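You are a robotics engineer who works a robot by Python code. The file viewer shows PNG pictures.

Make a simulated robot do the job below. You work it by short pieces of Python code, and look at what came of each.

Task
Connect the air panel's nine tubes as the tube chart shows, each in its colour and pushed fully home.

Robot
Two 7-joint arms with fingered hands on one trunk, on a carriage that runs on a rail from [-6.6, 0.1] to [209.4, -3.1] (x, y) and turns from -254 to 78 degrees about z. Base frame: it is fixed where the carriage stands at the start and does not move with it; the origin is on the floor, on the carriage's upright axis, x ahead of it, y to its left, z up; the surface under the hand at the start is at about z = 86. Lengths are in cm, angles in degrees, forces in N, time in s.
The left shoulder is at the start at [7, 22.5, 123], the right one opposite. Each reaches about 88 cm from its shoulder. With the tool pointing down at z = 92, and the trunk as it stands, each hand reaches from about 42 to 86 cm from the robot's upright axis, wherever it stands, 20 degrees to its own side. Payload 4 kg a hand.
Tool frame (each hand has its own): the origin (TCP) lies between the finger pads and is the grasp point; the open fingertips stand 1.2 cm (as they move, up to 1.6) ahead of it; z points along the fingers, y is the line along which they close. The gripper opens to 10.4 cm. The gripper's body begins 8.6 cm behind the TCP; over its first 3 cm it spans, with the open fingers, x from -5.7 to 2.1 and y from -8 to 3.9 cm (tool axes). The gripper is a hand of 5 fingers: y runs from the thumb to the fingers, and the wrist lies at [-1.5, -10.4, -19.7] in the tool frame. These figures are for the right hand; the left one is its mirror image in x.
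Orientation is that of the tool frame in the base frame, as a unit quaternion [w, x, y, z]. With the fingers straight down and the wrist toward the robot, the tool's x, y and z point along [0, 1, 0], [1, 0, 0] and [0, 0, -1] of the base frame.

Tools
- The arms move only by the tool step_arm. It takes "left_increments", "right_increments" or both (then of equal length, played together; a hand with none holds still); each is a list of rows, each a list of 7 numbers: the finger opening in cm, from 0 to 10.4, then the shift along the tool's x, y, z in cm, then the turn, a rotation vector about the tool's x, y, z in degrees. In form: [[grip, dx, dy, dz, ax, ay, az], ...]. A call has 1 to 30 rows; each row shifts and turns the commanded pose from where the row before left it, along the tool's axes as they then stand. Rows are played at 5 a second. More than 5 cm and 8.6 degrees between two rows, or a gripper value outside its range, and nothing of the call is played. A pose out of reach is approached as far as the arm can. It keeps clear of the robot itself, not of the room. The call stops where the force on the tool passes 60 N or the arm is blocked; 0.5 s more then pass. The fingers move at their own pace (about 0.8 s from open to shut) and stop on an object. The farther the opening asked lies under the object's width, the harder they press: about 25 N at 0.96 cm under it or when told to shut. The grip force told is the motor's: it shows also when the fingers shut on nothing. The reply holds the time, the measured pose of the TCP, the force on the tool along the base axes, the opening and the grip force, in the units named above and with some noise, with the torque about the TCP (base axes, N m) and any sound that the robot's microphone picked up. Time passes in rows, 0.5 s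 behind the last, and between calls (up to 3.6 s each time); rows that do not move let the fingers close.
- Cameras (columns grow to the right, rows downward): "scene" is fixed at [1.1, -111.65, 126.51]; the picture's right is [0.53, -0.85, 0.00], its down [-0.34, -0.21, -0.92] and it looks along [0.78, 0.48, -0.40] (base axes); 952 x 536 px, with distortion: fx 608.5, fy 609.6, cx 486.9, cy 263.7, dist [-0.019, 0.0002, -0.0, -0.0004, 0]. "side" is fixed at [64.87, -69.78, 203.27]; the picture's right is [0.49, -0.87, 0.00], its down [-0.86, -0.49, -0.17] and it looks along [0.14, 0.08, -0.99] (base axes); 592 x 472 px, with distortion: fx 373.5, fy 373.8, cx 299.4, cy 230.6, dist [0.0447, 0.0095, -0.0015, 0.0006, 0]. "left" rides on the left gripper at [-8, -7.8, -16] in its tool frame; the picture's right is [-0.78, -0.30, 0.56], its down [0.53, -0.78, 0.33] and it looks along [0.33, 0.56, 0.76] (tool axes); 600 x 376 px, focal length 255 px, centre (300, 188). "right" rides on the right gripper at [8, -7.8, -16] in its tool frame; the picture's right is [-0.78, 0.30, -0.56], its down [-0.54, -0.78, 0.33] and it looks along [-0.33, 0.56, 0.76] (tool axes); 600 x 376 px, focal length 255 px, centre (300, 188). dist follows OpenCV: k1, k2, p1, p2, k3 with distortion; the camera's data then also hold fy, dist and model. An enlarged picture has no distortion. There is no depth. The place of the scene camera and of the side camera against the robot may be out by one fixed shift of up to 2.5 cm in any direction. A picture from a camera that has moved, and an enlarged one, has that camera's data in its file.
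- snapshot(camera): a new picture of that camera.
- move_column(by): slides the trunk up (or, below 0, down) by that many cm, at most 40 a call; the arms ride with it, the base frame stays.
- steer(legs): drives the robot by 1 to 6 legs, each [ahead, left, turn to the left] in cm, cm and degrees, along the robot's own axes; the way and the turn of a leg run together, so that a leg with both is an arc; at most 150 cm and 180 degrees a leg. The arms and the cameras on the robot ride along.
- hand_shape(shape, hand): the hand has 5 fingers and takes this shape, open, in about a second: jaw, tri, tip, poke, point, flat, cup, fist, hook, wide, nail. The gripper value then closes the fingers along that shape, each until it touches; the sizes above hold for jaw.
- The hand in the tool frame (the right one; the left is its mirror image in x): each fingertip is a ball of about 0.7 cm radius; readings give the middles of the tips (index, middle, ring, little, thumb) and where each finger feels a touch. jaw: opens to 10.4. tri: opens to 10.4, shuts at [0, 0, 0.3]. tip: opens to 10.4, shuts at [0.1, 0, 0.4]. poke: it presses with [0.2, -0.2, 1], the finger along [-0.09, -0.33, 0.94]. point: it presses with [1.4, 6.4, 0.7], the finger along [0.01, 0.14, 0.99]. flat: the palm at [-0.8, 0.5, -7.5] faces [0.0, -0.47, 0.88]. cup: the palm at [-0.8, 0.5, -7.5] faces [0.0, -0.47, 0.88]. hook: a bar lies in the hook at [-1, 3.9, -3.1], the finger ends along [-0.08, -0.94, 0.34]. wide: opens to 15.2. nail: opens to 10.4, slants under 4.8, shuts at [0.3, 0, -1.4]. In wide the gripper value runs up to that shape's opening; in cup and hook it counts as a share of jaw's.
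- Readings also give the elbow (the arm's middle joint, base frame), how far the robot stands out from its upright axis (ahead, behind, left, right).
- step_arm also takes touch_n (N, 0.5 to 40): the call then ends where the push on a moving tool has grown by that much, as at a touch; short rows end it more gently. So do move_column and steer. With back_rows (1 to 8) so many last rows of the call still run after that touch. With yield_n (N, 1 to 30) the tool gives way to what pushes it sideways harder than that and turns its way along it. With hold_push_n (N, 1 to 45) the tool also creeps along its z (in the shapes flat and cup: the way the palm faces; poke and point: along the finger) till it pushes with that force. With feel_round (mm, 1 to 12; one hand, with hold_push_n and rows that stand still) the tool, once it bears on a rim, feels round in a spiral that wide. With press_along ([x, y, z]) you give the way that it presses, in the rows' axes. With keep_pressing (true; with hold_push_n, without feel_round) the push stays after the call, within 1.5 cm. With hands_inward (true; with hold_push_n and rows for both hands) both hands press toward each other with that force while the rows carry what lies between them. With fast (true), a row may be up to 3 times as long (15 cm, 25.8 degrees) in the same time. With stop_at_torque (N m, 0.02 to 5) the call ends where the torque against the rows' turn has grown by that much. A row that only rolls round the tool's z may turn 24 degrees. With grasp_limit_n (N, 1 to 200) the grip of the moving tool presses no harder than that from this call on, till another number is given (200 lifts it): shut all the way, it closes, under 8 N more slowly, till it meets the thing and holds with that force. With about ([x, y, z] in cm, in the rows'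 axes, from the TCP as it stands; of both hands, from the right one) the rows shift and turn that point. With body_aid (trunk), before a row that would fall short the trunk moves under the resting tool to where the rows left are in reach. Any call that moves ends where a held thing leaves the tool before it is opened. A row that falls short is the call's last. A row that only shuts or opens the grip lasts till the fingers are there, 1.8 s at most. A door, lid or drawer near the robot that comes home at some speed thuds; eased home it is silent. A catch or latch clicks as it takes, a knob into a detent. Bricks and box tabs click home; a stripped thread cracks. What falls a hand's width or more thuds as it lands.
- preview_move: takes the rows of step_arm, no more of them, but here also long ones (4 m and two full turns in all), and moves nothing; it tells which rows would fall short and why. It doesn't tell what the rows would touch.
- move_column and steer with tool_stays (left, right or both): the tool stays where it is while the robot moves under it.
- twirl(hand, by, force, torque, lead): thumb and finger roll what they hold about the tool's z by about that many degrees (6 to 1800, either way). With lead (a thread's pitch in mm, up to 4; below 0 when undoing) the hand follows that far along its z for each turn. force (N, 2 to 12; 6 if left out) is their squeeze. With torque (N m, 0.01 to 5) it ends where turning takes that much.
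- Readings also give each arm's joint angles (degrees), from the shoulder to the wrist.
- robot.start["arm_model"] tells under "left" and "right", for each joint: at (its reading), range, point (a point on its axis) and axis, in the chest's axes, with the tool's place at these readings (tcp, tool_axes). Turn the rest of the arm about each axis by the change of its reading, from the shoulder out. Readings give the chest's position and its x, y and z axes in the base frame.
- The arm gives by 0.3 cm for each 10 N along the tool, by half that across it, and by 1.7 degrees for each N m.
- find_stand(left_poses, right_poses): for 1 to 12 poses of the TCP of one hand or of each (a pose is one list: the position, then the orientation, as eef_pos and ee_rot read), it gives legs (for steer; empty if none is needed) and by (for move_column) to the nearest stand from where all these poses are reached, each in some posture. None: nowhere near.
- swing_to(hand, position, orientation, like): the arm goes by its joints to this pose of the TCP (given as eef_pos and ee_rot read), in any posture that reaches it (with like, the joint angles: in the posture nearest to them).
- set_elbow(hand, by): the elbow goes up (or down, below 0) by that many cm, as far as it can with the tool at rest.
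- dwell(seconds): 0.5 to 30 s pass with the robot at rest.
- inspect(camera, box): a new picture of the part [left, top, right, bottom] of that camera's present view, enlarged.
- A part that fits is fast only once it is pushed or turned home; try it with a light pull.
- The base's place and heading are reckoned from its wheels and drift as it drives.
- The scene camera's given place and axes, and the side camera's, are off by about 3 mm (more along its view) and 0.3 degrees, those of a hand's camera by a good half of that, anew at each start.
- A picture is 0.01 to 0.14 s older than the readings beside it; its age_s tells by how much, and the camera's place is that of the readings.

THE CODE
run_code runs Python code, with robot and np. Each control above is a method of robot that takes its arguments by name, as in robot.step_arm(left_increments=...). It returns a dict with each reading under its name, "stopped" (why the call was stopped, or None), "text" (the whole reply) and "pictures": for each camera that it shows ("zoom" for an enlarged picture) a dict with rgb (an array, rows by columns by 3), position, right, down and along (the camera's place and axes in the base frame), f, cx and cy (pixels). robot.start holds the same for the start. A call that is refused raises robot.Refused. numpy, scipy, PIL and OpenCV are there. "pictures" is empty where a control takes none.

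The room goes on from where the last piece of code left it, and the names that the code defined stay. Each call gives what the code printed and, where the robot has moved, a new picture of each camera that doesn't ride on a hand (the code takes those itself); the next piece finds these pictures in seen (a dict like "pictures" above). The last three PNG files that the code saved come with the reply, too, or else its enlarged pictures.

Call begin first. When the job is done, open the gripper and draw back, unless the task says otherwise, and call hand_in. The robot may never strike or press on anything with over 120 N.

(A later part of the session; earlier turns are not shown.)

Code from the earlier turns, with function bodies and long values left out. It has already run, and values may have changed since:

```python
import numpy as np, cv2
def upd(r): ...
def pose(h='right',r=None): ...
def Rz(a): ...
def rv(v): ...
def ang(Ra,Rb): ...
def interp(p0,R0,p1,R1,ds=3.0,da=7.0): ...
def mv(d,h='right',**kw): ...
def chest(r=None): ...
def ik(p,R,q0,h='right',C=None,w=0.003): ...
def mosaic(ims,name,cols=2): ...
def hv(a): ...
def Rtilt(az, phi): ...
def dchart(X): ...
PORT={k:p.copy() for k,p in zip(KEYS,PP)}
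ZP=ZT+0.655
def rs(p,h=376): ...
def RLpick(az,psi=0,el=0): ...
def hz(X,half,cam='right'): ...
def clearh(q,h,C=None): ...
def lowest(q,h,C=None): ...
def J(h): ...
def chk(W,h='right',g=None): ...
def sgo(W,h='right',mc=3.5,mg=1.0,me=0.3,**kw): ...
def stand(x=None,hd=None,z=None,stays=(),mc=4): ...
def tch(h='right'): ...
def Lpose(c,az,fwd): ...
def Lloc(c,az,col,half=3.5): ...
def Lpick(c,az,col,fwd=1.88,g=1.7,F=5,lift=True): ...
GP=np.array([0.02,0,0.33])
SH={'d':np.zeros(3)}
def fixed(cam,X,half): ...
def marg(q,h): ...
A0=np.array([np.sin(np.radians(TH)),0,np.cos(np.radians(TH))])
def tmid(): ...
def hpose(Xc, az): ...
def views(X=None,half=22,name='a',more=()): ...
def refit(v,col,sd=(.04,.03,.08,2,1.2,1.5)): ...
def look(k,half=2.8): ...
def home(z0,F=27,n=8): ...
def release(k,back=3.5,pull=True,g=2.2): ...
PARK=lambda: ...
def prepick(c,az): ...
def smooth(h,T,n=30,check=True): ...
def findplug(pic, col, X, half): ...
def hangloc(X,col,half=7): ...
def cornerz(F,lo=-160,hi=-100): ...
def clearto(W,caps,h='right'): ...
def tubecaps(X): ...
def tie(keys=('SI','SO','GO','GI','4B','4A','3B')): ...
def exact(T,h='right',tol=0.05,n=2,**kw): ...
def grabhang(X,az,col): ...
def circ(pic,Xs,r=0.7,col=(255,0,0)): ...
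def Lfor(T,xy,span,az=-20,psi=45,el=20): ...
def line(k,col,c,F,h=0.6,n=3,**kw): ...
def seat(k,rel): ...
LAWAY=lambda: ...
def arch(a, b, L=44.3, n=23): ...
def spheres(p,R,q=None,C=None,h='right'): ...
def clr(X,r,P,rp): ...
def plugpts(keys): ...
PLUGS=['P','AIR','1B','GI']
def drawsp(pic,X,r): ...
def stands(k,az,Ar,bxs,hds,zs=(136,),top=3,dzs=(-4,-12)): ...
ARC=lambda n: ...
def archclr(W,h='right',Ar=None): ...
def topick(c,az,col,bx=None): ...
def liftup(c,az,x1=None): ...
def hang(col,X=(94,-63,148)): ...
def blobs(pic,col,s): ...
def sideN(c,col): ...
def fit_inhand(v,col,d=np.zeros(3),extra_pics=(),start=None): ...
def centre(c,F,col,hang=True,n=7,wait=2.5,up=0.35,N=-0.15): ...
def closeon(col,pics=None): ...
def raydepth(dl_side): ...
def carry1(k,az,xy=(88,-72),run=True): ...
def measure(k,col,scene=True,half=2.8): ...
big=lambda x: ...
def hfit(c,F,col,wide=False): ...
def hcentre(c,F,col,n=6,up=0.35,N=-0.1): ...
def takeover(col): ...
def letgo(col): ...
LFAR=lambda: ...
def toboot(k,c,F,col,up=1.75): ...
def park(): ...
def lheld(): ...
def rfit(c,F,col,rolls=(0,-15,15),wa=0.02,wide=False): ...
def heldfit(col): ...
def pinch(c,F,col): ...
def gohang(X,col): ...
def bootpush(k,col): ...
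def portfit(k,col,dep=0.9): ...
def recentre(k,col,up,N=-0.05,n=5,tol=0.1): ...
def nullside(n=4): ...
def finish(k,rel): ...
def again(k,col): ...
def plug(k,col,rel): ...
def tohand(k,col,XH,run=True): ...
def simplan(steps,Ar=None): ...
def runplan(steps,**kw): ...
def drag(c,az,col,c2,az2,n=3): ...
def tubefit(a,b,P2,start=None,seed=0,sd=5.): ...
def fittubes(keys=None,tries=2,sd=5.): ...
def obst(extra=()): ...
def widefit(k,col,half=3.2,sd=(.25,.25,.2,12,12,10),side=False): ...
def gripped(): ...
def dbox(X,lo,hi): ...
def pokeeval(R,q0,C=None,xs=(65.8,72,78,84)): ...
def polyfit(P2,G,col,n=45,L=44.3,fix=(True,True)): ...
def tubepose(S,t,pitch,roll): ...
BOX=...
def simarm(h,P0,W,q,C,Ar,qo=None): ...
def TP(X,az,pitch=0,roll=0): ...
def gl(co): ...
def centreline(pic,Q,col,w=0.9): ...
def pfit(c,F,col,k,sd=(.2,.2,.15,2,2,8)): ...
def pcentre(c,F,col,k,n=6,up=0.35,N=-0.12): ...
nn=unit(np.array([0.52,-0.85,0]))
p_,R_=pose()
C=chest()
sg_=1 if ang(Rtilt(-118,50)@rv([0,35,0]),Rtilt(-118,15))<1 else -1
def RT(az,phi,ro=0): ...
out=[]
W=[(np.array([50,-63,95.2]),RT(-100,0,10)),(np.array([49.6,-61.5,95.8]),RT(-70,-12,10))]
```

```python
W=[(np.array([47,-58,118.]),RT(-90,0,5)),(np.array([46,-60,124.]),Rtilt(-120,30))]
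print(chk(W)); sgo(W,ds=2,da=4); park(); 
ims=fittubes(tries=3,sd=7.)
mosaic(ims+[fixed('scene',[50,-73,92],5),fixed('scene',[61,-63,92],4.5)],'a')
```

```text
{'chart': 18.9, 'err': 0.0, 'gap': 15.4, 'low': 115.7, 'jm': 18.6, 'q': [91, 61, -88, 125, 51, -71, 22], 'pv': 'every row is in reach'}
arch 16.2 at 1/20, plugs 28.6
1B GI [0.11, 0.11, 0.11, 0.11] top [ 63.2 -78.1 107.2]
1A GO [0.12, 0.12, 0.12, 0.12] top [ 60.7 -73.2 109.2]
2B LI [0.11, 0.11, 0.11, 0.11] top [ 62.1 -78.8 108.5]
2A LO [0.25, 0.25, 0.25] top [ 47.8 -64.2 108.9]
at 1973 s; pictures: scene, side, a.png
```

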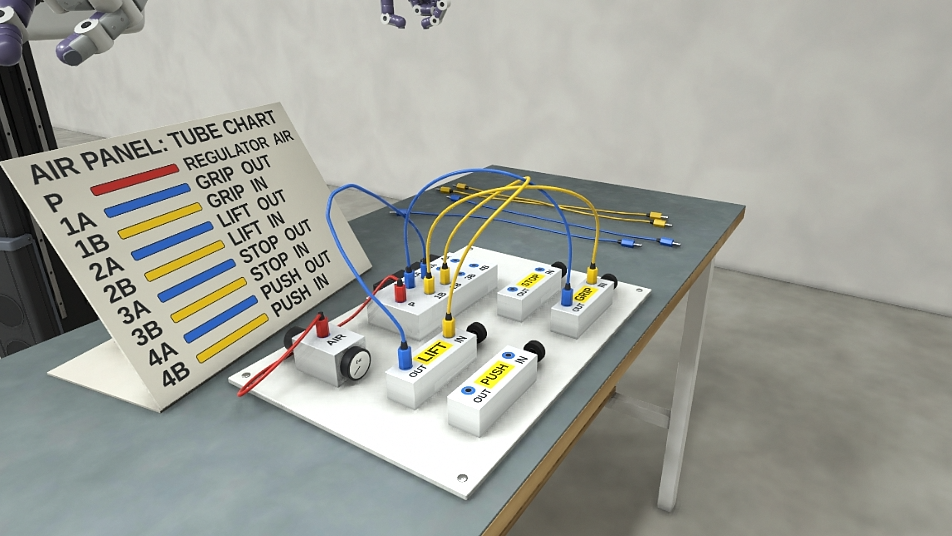

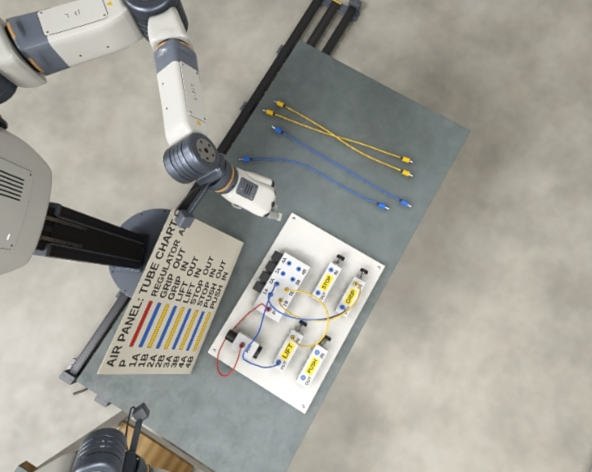

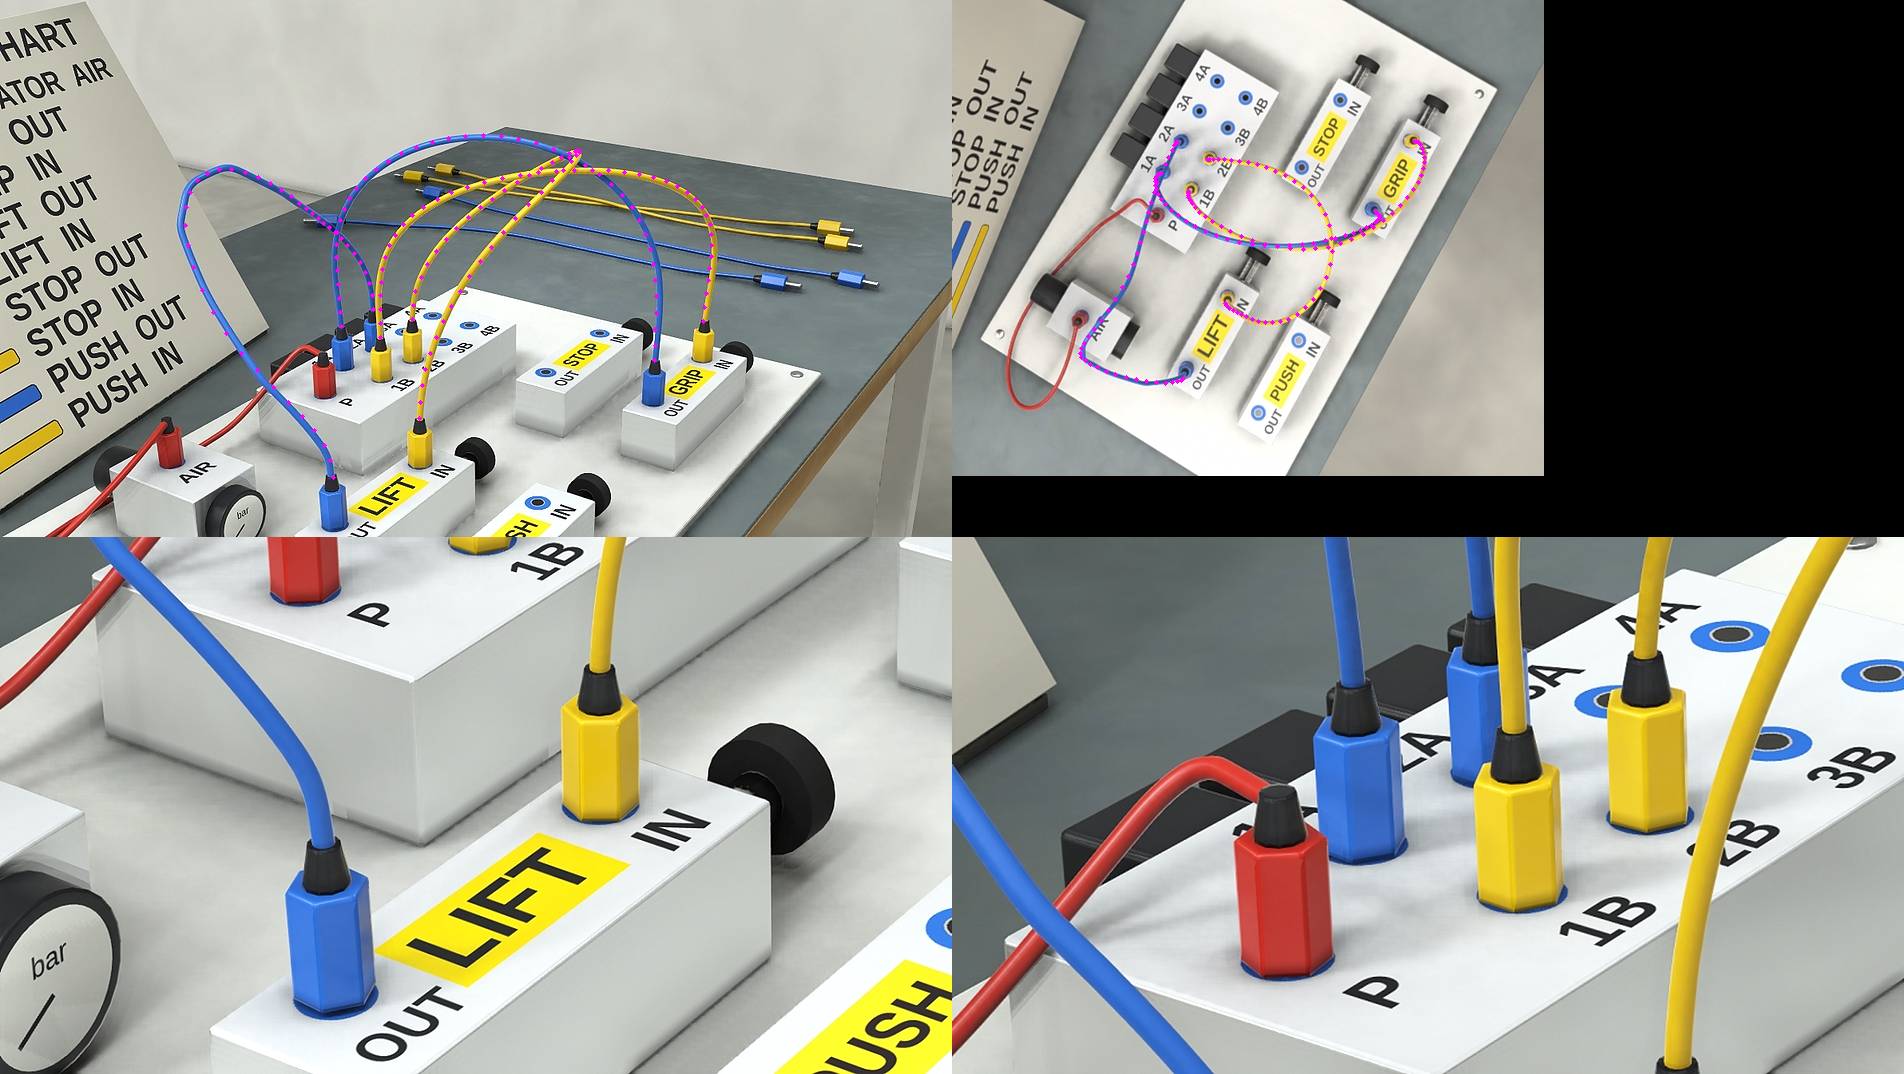

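```python
def portpose(k,az,h=0.):
    R=Rtilt(az,50); return PORT[k]+[0,0,1.05+h]-R@(GP+A0*0.35),R
def azscan(k,Ar,plugs,azs):
    o=[]
    for az in azs:
        m=99;m2=99;m3=99
        for h in (0,2,4):
            p,R=portpose(k,az,h); X_,r_=spheres(p,R); m=min(m,clr(X_,r_,Ar,0.2)); m2=min(m2,clr(X_,r_,plugpts(plugs),0.75)); m3=min(m3,min(dchart(a)-b for a,b in zip(X_,r_)))
        o.append('%d: %.1f/%.1f/%.0f'%(az,m,m2,m3))
    print(k,' | '.join(o))
A3=arch('3A','SO'); B3=arch('3B','SI')
azscan('3A',obst(),PLUGS,range(-190,-140,10))
azscan('SO',obst(),PLUGS+['3A'],range(-200,-120,10))
azscan('3B',obst([A3]),PLUGS+['3A','SO'],range(-250,-150,10))
azscan('SI',obst([A3]),PLUGS+['3A','SO','3B'],range(-200,-100,10))
print('B first:')
azscan('3B',obst(),PLUGS,range(-190,-140,10))
azscan('3A',obst([B3]),PLUGS+['3B','SI'],range(-190,-120,10))
azscan('SO',obst([B3]),PLUGS+['3B','SI','3A'],range(-250,-100,10))
print(stands('3B',140,obst([A3]),(90,103,115,128),(-80,-100,-120),zs=(140,)))
```

```text
3A -190: 2.7/2.2/14 | -180: 3.0/2.4/13 | -170: 2.7/2.1/12 | -160: 2.5/1.9/9 | -150: 2.2/1.6/6
SO -200: 2.9/2.8/25 | -190: 3.0/3.3/24 | -180: 3.1/4.0/23 | -170: 3.2/4.7/20 | -160: 3.3/4.5/18 | -150: 2.5/3.6/15 | -140: 1.7/2.8/12 | -130: 1.1/2.3/10
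3B -250: -0.6/0.8/19 | -240: -0.3/0.9/18 | -230: 0.3/1.1/18 | -220: 0.7/0.9/18 | -210: 1.1/0.6/18 | -200: 1.0/0.4/17 | -190: 0.9/0.3/17 | -180: 0.5/-0.2/16 | -170: -0.1/-0.7/14 | -160: -0.6/-1.3/11
SI -200: 3.1/2.8/27 | -190: 3.7/3.3/26 | -180: 4.4/4.0/25 | -170: 5.2/4.7/24 | -160: 5.8/5.2/22 | -150: 6.2/5.6/19 | -140: 6.1/5.6/17 | -130: 5.5/5.3/14 | -120: 2.9/5.1/12 | -110: 0.3/4.3/10
B first:
3B -190: 1.7/2.2/17 | -180: 2.0/2.4/16 | -170: 2.4/2.2/14 | -160: 2.4/1.9/11 | -150: 2.2/1.6/9
3A -190: 0.2/-0.4/14 | -180: 0.6/-0.0/13 | -170: 1.0/0.5/12 | -160: 1.1/0.6/9 | -150: 1.3/0.7/6 | -140: 1.5/1.0/4 | -130: 1.6/1.1/2
SO -250: -0.7/1.4/27 | -240: 0.3/0.9/27 | -230: -0.2/0.8/26 | -220: -1.1/0.8/26 | -210: -2.5/0.9/26 | -200: -2.7/1.6/25 | -190: -1.3/2.4/24 | -180: -0.3/3.0/23 | -170: -0.5/2.7/20 | -160: 0.3/1.9/18 | -150: 0.8/1.4/15 | -140: 0.3/1.1/12 | -130: -0.7/0.5/10 | -120: -1.4/0.6/9 | -110: -2.5/1.0/8
[(4.2, 103, -80, 140, [70, 22, -129, 44, 59, -82, 81], np.float64(14.8), 1.2), (4.2, 115, -80, 140, [68, 33, -126, 42, 53, -74, 75], np.float64(17.1), 1.2), (0.0, 90, -80, 140, [70, 2, -142, 29, 78, -85, 80], np.float64(12.3), 1.2)]
at 1973 s; pictures: none, as the robot has not moved
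```

```python
c5=np.array([94.9,-32.7,ZP])
for bx,hd in ((48,-68),(48,-80),(42,-80),(36,-80),(42,-68)):
    C=(np.array([bx,-0.0148*bx,140]),Rz(hd)); 
    for a_ in (120,):
        p,R=Lpose(c5,a_,1.88); q,e=ik(p,R,np.array([30,55,-80,105,24,-95,150.]),'left',C); print(bx,hd,a_,np.round(q),round(e,2),round(clearh(q,'left',C),1),round(lowest(q,'left',C),1))
mosaic([fixed('side',[105,-55,86.5],28)],'a')
```

```text
48 -68 120 [  38.   38.  -75.   84.   31. -100.  149.] 0.0 9.4 91.3
48 -80 120 [ 30.  52. -72.  93.  36. -97. 158.] 0.0 9.4 91.3
42 -80 120 [ 31.  56. -72.  88.  38. -90. 151.] 0.0 9.4 91.3
36 -80 120 [ 32.  59. -71.  81.  39. -84. 144.] 0.0 9.4 91.3
42 -68 120 [ 39.  41. -74.  79.  32. -94. 143.] 0.0 9.4 91.3
at 1973 s; pictures: a.png
```

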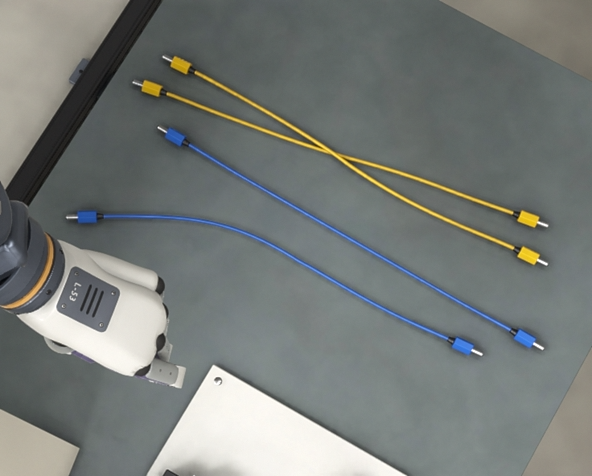

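```python
print(stand(46,-76,140))
W=[(np.array([88,-48,114.]),RLpick(40,5)),(np.array([93,-37,103.]),RLpick(90)),(np.r_[c5[:2]+hv(120)[:2]*2,95.],RLpick(120))]
print(chk(W+[Lpose(c5,120,1.88)],'left'),archclr(W,'left'))
sgo(W,'left',g=1.7); c,az,v=Lloc(c5,120,'b')
o=Lpick(c,az,'b'); print(lheld())
pL,RL=pose('left'); mosaic([v,hz(pL+RL@[-1.5,0,-0.7],3,'left')['rgb']],'a')
```

```text
{'chart': np.float64(19.1), 'err': 0, 'gap': np.float64(31.5), 'low': np.float64(122.3)}
{'chart': 9.4, 'err': 0.0, 'gap': 33.0, 'low': 91.3, 'jm': 12.4, 'q': [45, 49, -90, 89, 43, -91, 159], 'pv': 'every row is in reach'} arch 19.4 at 1/37, plugs 27.0
located [ 94.9  -32.86  86.61] 120.9 0.012
located [ 94.84 -32.72  86.61] 121.1 0.013
STOPPED: stopped in row 5 (left hand): the force on the tool changed by as much as was asked; the commanded pose now lies on the row's line, as far along as the tool got
dz 0.02
   l touch [[-0.63, 1.41, -0.67], [-0.21, -1.55, -0.66]]  tips [-0.27, 1.47, -1.38] [-0.14, -1.61, -1.48] w 1.69 0.0 F [0.26, -0.18, 2.0]
   l touch [[-0.53, 0.47, -1.11], [-0.3, -0.47, -1.49]]  tips [-0.36, 0.73, -1.54] [-0.31, -1.01, -1.63] w 0.4 4.4 F [0.82, 0.42, 2.77]
   l touch [[-0.45, 0.2, -1.45], [-0.28, -0.55, -1.36]]  tips [-0.43, 0.66, -1.46] [-0.31, -1.01, -1.63] w 0.39 5.0 F [0.0, 0.0, -0.6]
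True
at 1989 s; pictures: scene, side, a.png
```

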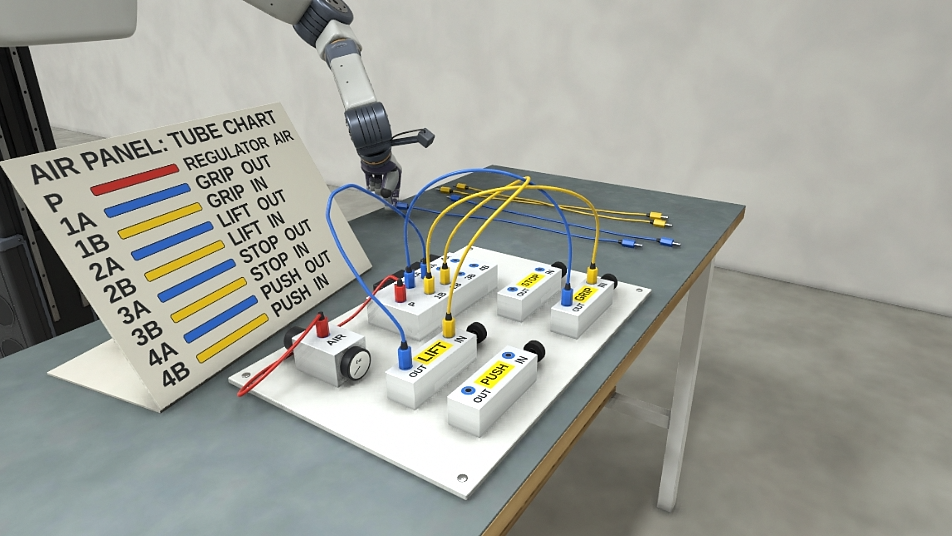

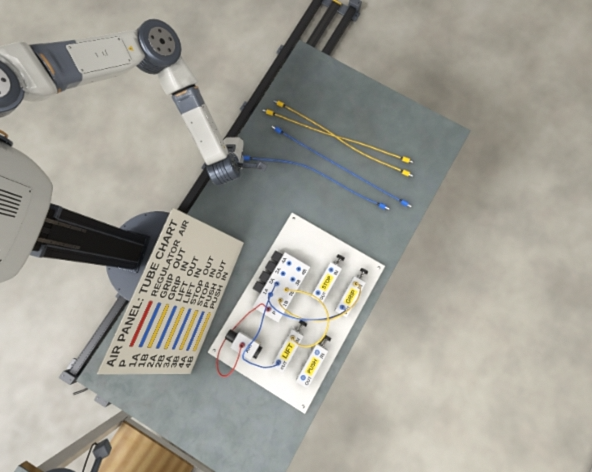

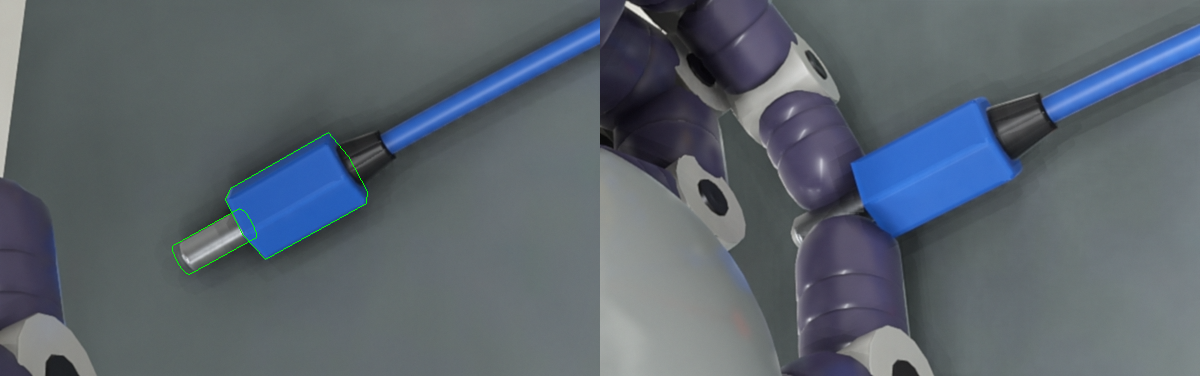

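```python
liftup(c,az,103); print(lheld())
a1=fixed('side',[103,-62,86.5],28)
Y,P_=hang('b',X=(94,-63,145.5)); mosaic([a1]+[rs(p) for p in P_],'a')
```

```text
l touch [[-0.32, 0.09, -1.29], [-0.28, -0.5, -1.45]]  tips [-0.44, 0.52, -1.4] [-0.23, -0.92, -1.56] w 0.01 14.8 F [0.13, 0.06, -0.02]
miss 0.5 0.3
   l touch [[-0.33, 0.02, -1.14], [-0.32, -0.43, -1.16]]  tips [-0.44, 0.52, -1.4] [-0.29, -1.04, -1.45] w 0.01 7.3 F [0.1, 0.1, 0.0]
{'chart': np.float64(18.7), 'err': np.float64(0.0), 'gap': np.float64(9.6), 'low': np.float64(124.3)}
   l touch [[-0.3, 0.03, -1.04], [-0.43, -0.51, -1.06]]  tips [-0.41, 0.53, -1.28] [-0.33, -0.96, -1.48] w 0.01 6.5 F [0.2, -0.5, 0.4]
True
   l touch [[-0.33, 0.07, -1.03], [-0.36, -0.57, -1.03]]  tips [-0.51, 0.53, -1.32] [-0.26, -1.0, -1.39] w 0.01 6.6 F [-0.6, -0.9, 0.0]
[ 89.13 -63.15  96.9 ]
[ 89.13 -63.15  96.9 ]
[ 89.12 -63.15  96.9 ]
[ 89.12 -63.15  96.9 ]
at 2036 s; pictures: scene, side, a.png
```

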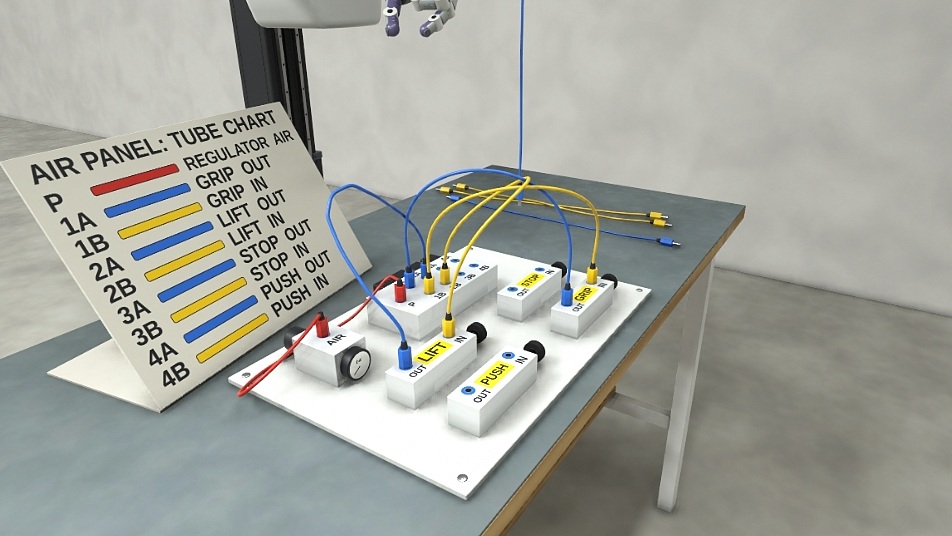

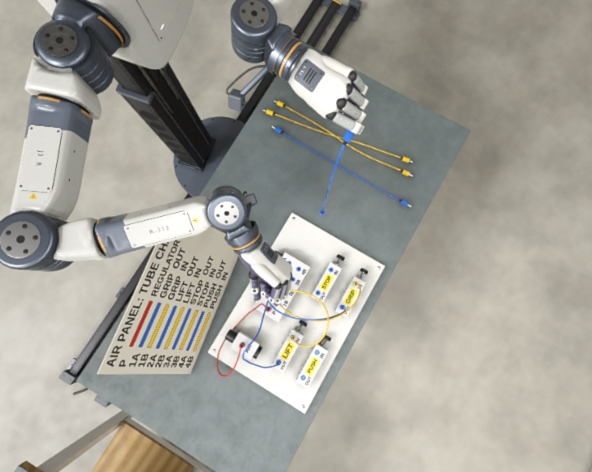

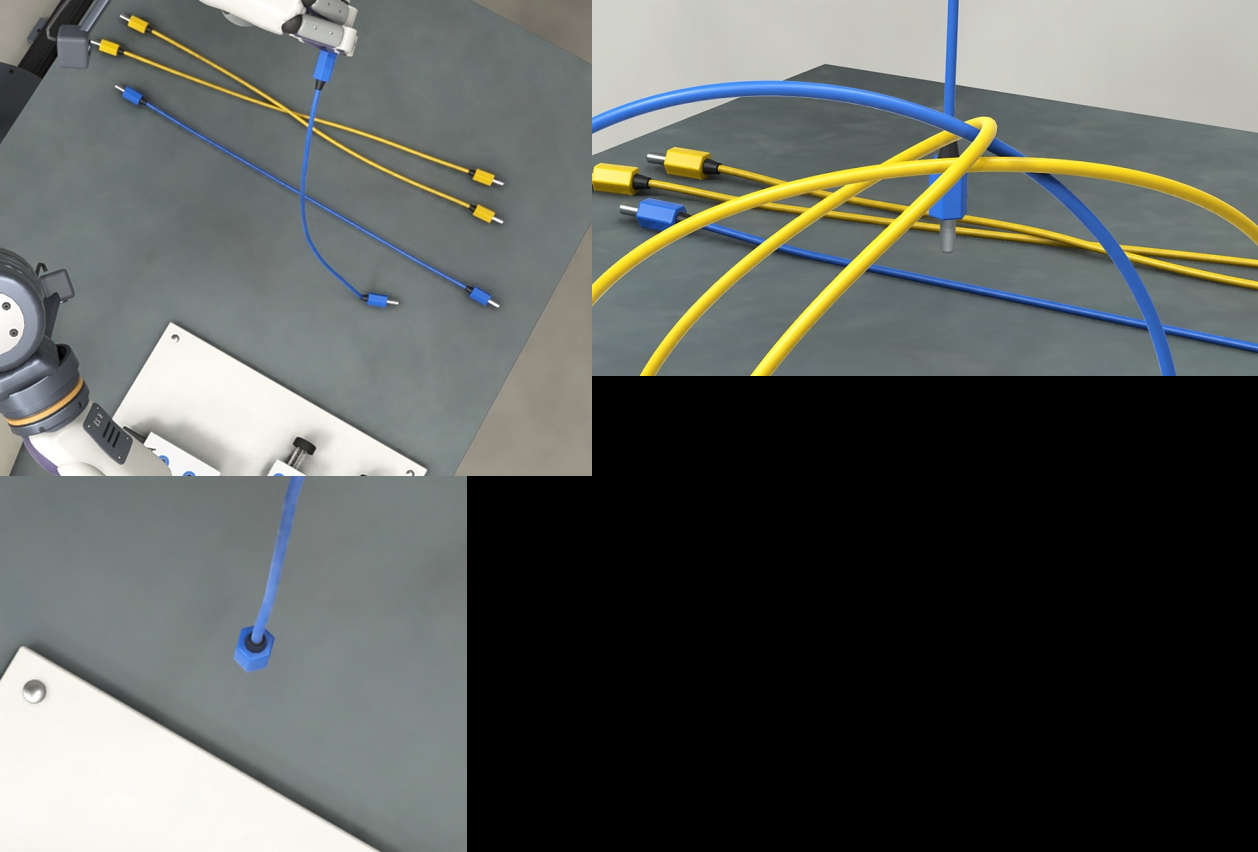

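```python
p,R=pose('left'); smooth('left',(p+[0,0,-2.5],R),n=15); upd(robot.dwell(seconds=3))
Y,P_=hangloc(Y+[0,0,-2.2],'b',5); print(Y)
c,F=gohang(Y,'b'); ims=pinch(c,F,'b'); mosaic(ims,'a',cols=3)
SH['d']=np.zeros(3); carry1('3A',-165,xy=(90,-68),run=False)
```

```text
[ 88.62 -63.14  95.07]
tube 2.4 arch 13.5 at 5/31, plugs 18.7
plug [ 88.68 -63.02  95.19] [ 0.01 -0.01 -1.  ] -166.7 0.013
  edge fit [[0.82, 0.61, 0.5], [0.19, None, None]] 0.02
  edge fit [[0.79, 0.59, 0.51], [0.19, None, None]] 0.026
  centre: along 0.02 y -0.13 N 0.05 turn 5.8 fit -1 top (-0.08, 0.04)
  edge fit [[0.69, 0.45, 0.54], [0.25, None, None]] 0.029
  centre: along 0.01 y 0.09 N -0.14 turn 17.0 fit -1 top (-0.06, 0.08)
  edge fit [[0.75, 0.63, 0.45], [0.13, None, None]] 0.027
  centre: along 0.03 y 0.11 N -0.27 turn 10.2 fit -1 top (-0.18, 0.13)
  edge fit [[0.8, 0.56, 0.54], [0.14, None, None]] 0.122
  centre: along 0.14 y -0.04 N 0.07 turn 2.8 fit -1 top (-0.18, 0.09)
  edge fit [[0.78, 0.58, 0.54], [0.16, None, None]] 0.03
  centre: along -0.1 y -0.09 N 0.09 turn 3.1 fit -1 top (-0.1, 0.04)
   r touch [[0.1, 0.59, 0.38], [-0.06, -0.74, 0.36]]  tips [0.11, 0.93, 0.42] [0.04, -1.05, 0.29] w 0.5 25.4 F [-0.17, 0.08, 0.2]
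held [ 0.2  -0.13  0.52] [ 0.78 -0.07  0.63] [[0.35, 0.58, 0.34], [0.56, 0.4, 0.39], [0.67, None, None]] [-0.07  0.13  0.08] [0.   0.14 0.01]
depth fix -0.07 [ 0.23 -0.16  0.46]
arch 2.7 at 18/18, plugs 2.7 {'chart': 5.1, 'err': 0.0, 'gap': 16.0, 'low': 98.8, 'span': 43.1}
at 2079 s; pictures: scene, side, c.png, a.png
```

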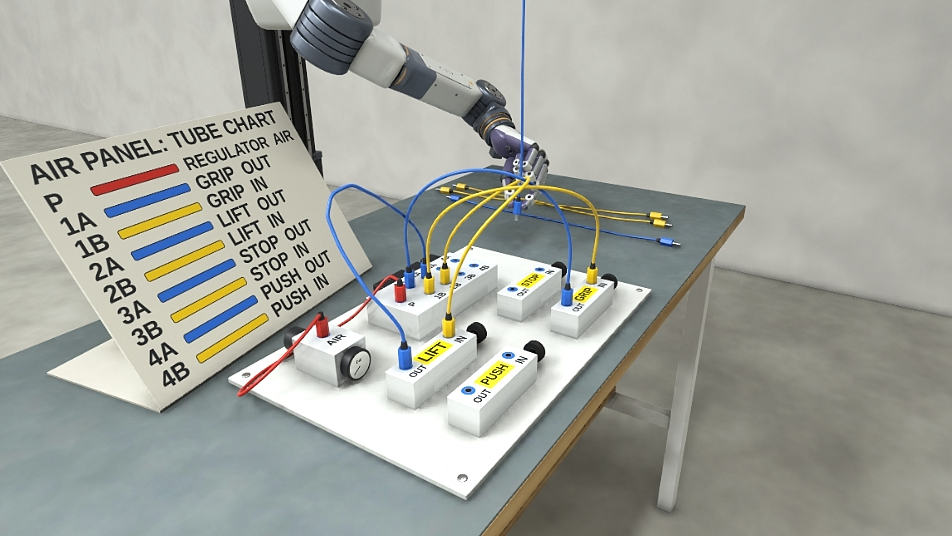

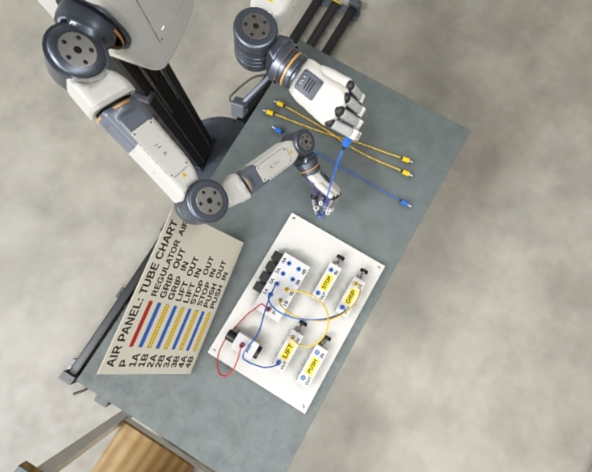

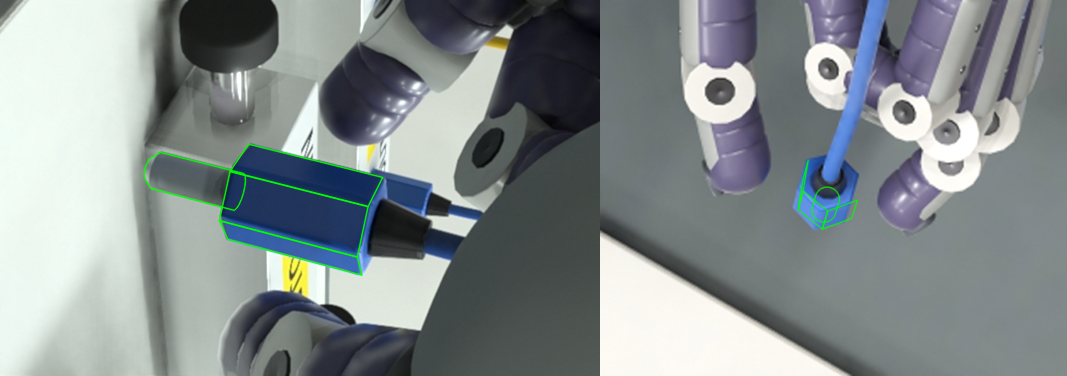

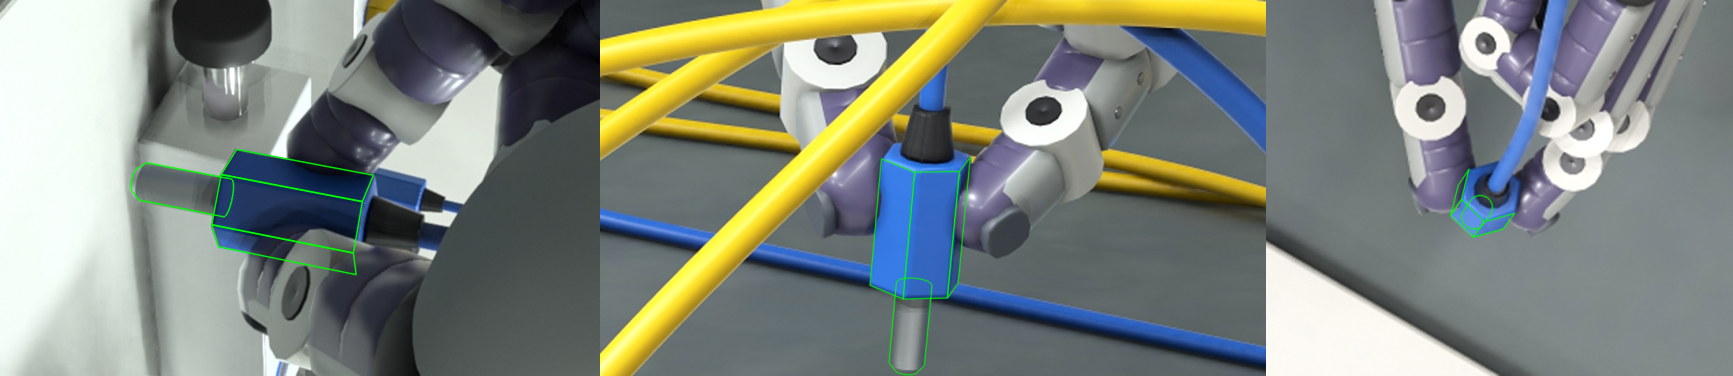

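```python
carry1('3A',-165,xy=(88,-68)); upd(robot.dwell(seconds=2))
rel,c,F,ims=widefit('3A','b',sd=(.2,.2,.15,6,6,6)); mosaic(ims,'a')
```

```text
arch 2.7 at 18/18, plugs 2.7 {'chart': 5.1, 'err': 0.0, 'gap': 16.0, 'low': 98.8, 'span': 43.1}
   r touch [[0.14, 0.66, 0.44], [0.08, -0.66, 0.29]]  tips [0.11, 0.93, 0.42] [0.04, -1.05, 0.29] w 0.45 25.2 F [-0.03, -0.06, -0.12]
   l touch [[-0.32, 0.01, -0.85], [-0.27, -0.54, -1.05]]  tips [-0.51, 0.53, -1.32] [-0.37, -0.98, -1.4] w 0.01 7.2 F [0.15, -0.05, -0.23]
3A tip-port [-0.13  0.14  2.09] axis [ 0.   -0.02 -1.  ] in-hand [ 0.21 -0.22  0.53] [ 0.77 -0.05  0.63] [-0.63  0.01  0.78] [[0.41, 0.62, 0.34], [0.78, 0.5, 0.35]] ['3A']
at 2087 s; pictures: scene, side, a.png
```

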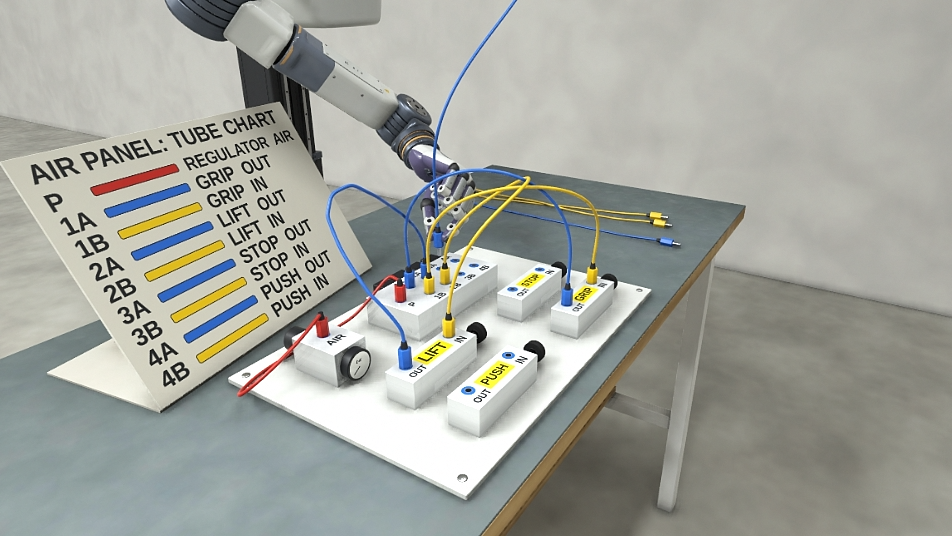

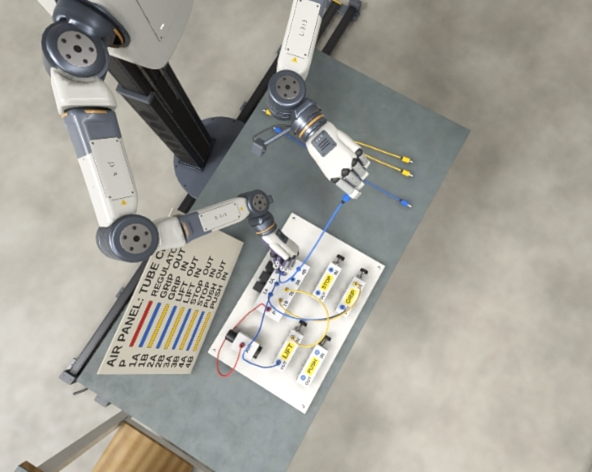

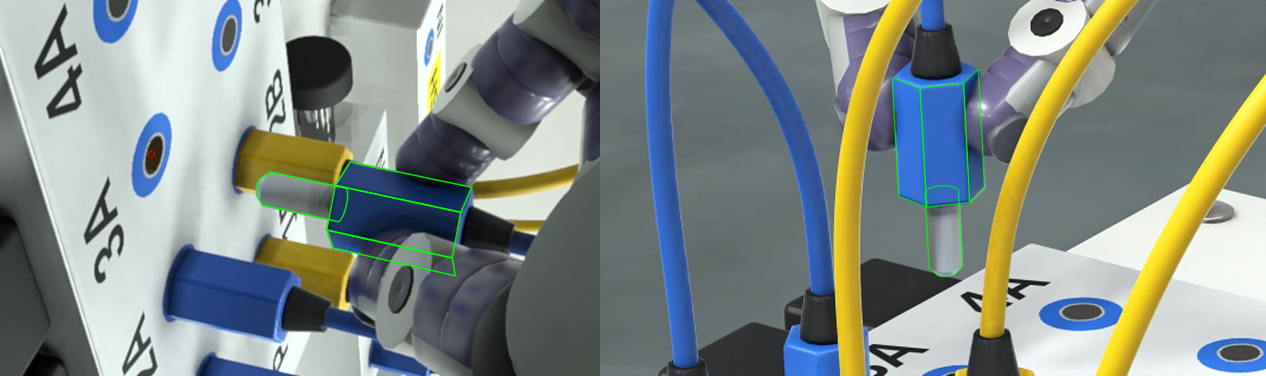

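```python
mv([0,0,-1.5],'left')
rel,c,F,ims=line('3A','b',c,F); mosaic(ims,'b'); tch()
if np.hypot(*rel[:2])<0.16 and np.hypot(*F[:2,2])<0.07: ok=plug('3A','b',rel); print(ok)
```

```text
3A tip-port [0.05 0.02 0.63] axis [ 0.01  0.03 -1.  ] rings ['3A'] d [-0.13  0.24  0.15] t -0.34 lat 0.0 margin 19.6 in-hand [ 0.35 -0.08  0.54] [ 0.78 -0.07  0.62] [[0.48, 0.64, 0.33]]
   r touch [[0.15, 0.59, 0.4], [-0.11, -0.67, 0.3]]  tips [0.11, 0.93, 0.42] [0.0, -1.06, 0.32] w 0.44 25.0 F [-0.2, -0.13, -0.25]
STOPPED: stopped in row 8 (right hand): the force on the tool changed by as much as was asked; the commanded pose now lies on the row's line, as far along as the tool got
depth 0.64 [-0.5, -0.8, -1.1]
depth 1.04 [0.7, -0.6, 7.5] {} []
   r touch [[0.1, 0.64, 0.39], [-0.03, -0.77, 0.36]]  tips [0.17, 0.89, 0.37] [-0.04, -1.22, 0.29] w 0.49 24.3 F [0.33, -0.82, 5.16]
push 27 depth 2.3 [1.6, 3.2, 22.9] ['heard: snap']
   r touch [[0.1, 0.58, 0.46], [-0.64, -0.67, 0.17]]  tips [0.17, 0.89, 0.37] [-0.71, -1.11, 0.17] w 0.47 25.1 F [0.77, 1.62, 16.49]
[ 3.25 -0.5   0.26]
HOME 3A
True
at 2107 s; pictures: scene, side, b.png, a.png
```

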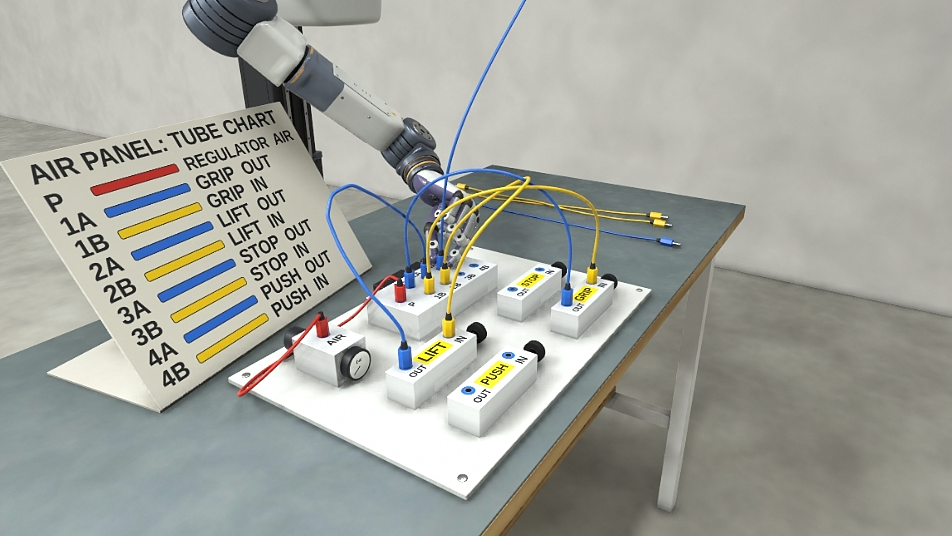

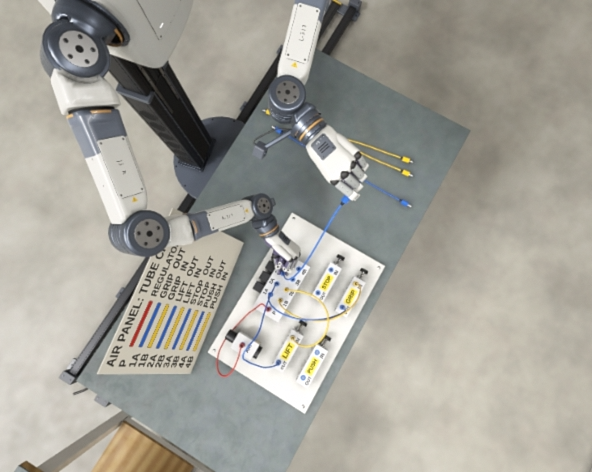

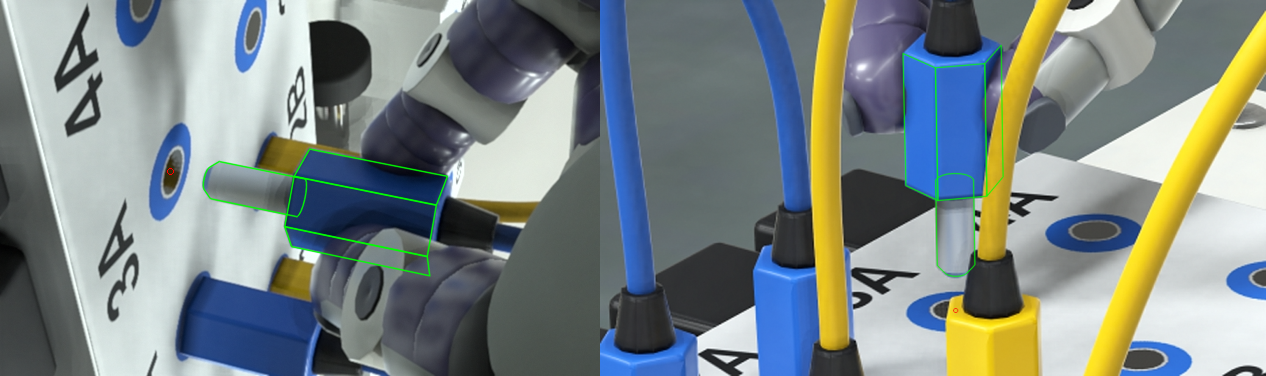

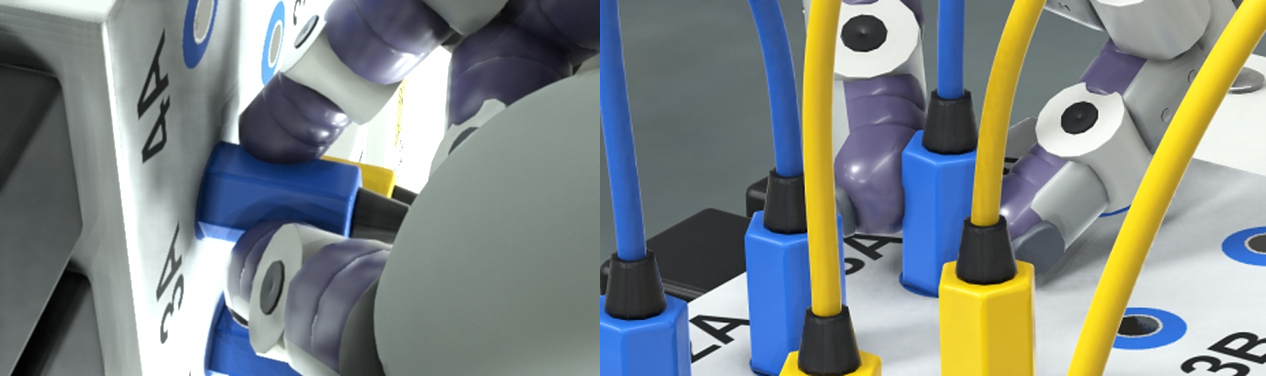

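```python
mv([1,-3,-2],'left'); release('3A',g=2.0); PLUGS.append('3A')
tohand('3A','b',np.array([92,-68,118.]),run=False)
a1=tohand('3A','b',np.array([92,-68,118.])); print(lheld())
views([80,-66,110],22,more=[a1])
```

```text
STOPPED: stopped in row 3 (right hand): the force on the tool changed by as much as was asked; the commanded pose now lies on the row's line, as far along as the tool got
pull [2.88, -1.47, 0.17] rose 0.01
   r touch None  tips [0.0, 1.67, 0.37] [-0.1, -1.78, 0.19] w 2.1 0.0 F [0.3, 1.0, -0.5]
span 33.4 37.4 arch 5.9 at 1/40, plugs 3.2 {'chart': 5.4, 'err': 0.0, 'gap': 3.6, 'low': 100.3, 'span': 35.0}
0 gap 11.3 ((4, 1), 3) 3 chart 5.5 err 0.0 |q6| 81 jm 14 L [86, -9, -92, 69, 5, -49, 66] R [56, 60, -96, 111, -1, -86, 55]
1 gap 4.0 ((4, 4), 5) 5 chart 8.5 err 0.0 |q6| 74 jm 16 L [80, 0, -94, 79, -5, -50, 72] R [67, 83, -82, 126, 37, -74, 57]
2 gap 4.7 ((4, 4), 1) 5 chart 18.7 err 0.0 |q6| 58 jm 18 L [60, -2, -88, 75, -34, -59, 107] R [77, 90, -72, 120, 76, -58, 50]
3 gap 14.5 ((3, 3), 6) 6 chart 20.5 err 0.0 |q6| 65 jm 21 L [60, -2, -88, 75, -34, -59, 107] R [88, 50, -70, 70, 93, -87, 63]
4 gap 10.5 ((3, 3), 3) 3 chart 19.7 err 0.0 |q6| 80 jm 21 L [60, -2, -88, 75, -34, -59, 107] R [83, 49, -72, 71, 92, -80, 64]
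span 33.4 37.4 arch 5.9 at 1/40, plugs 3.2 {'chart': 5.4, 'err': 0.0, 'gap': 3.6, 'low': 100.3, 'span': 35.0}
   l touch [[-0.35, -0.07, -0.85], [-0.34, -0.51, -1.18]]  tips [-0.51, 0.53, -1.32] [-0.37, -0.98, -1.4] w 0.01 6.8 F [-0.22, 0.28, 0.06]
True
at 2122 s; pictures: scene, side, a.png
```

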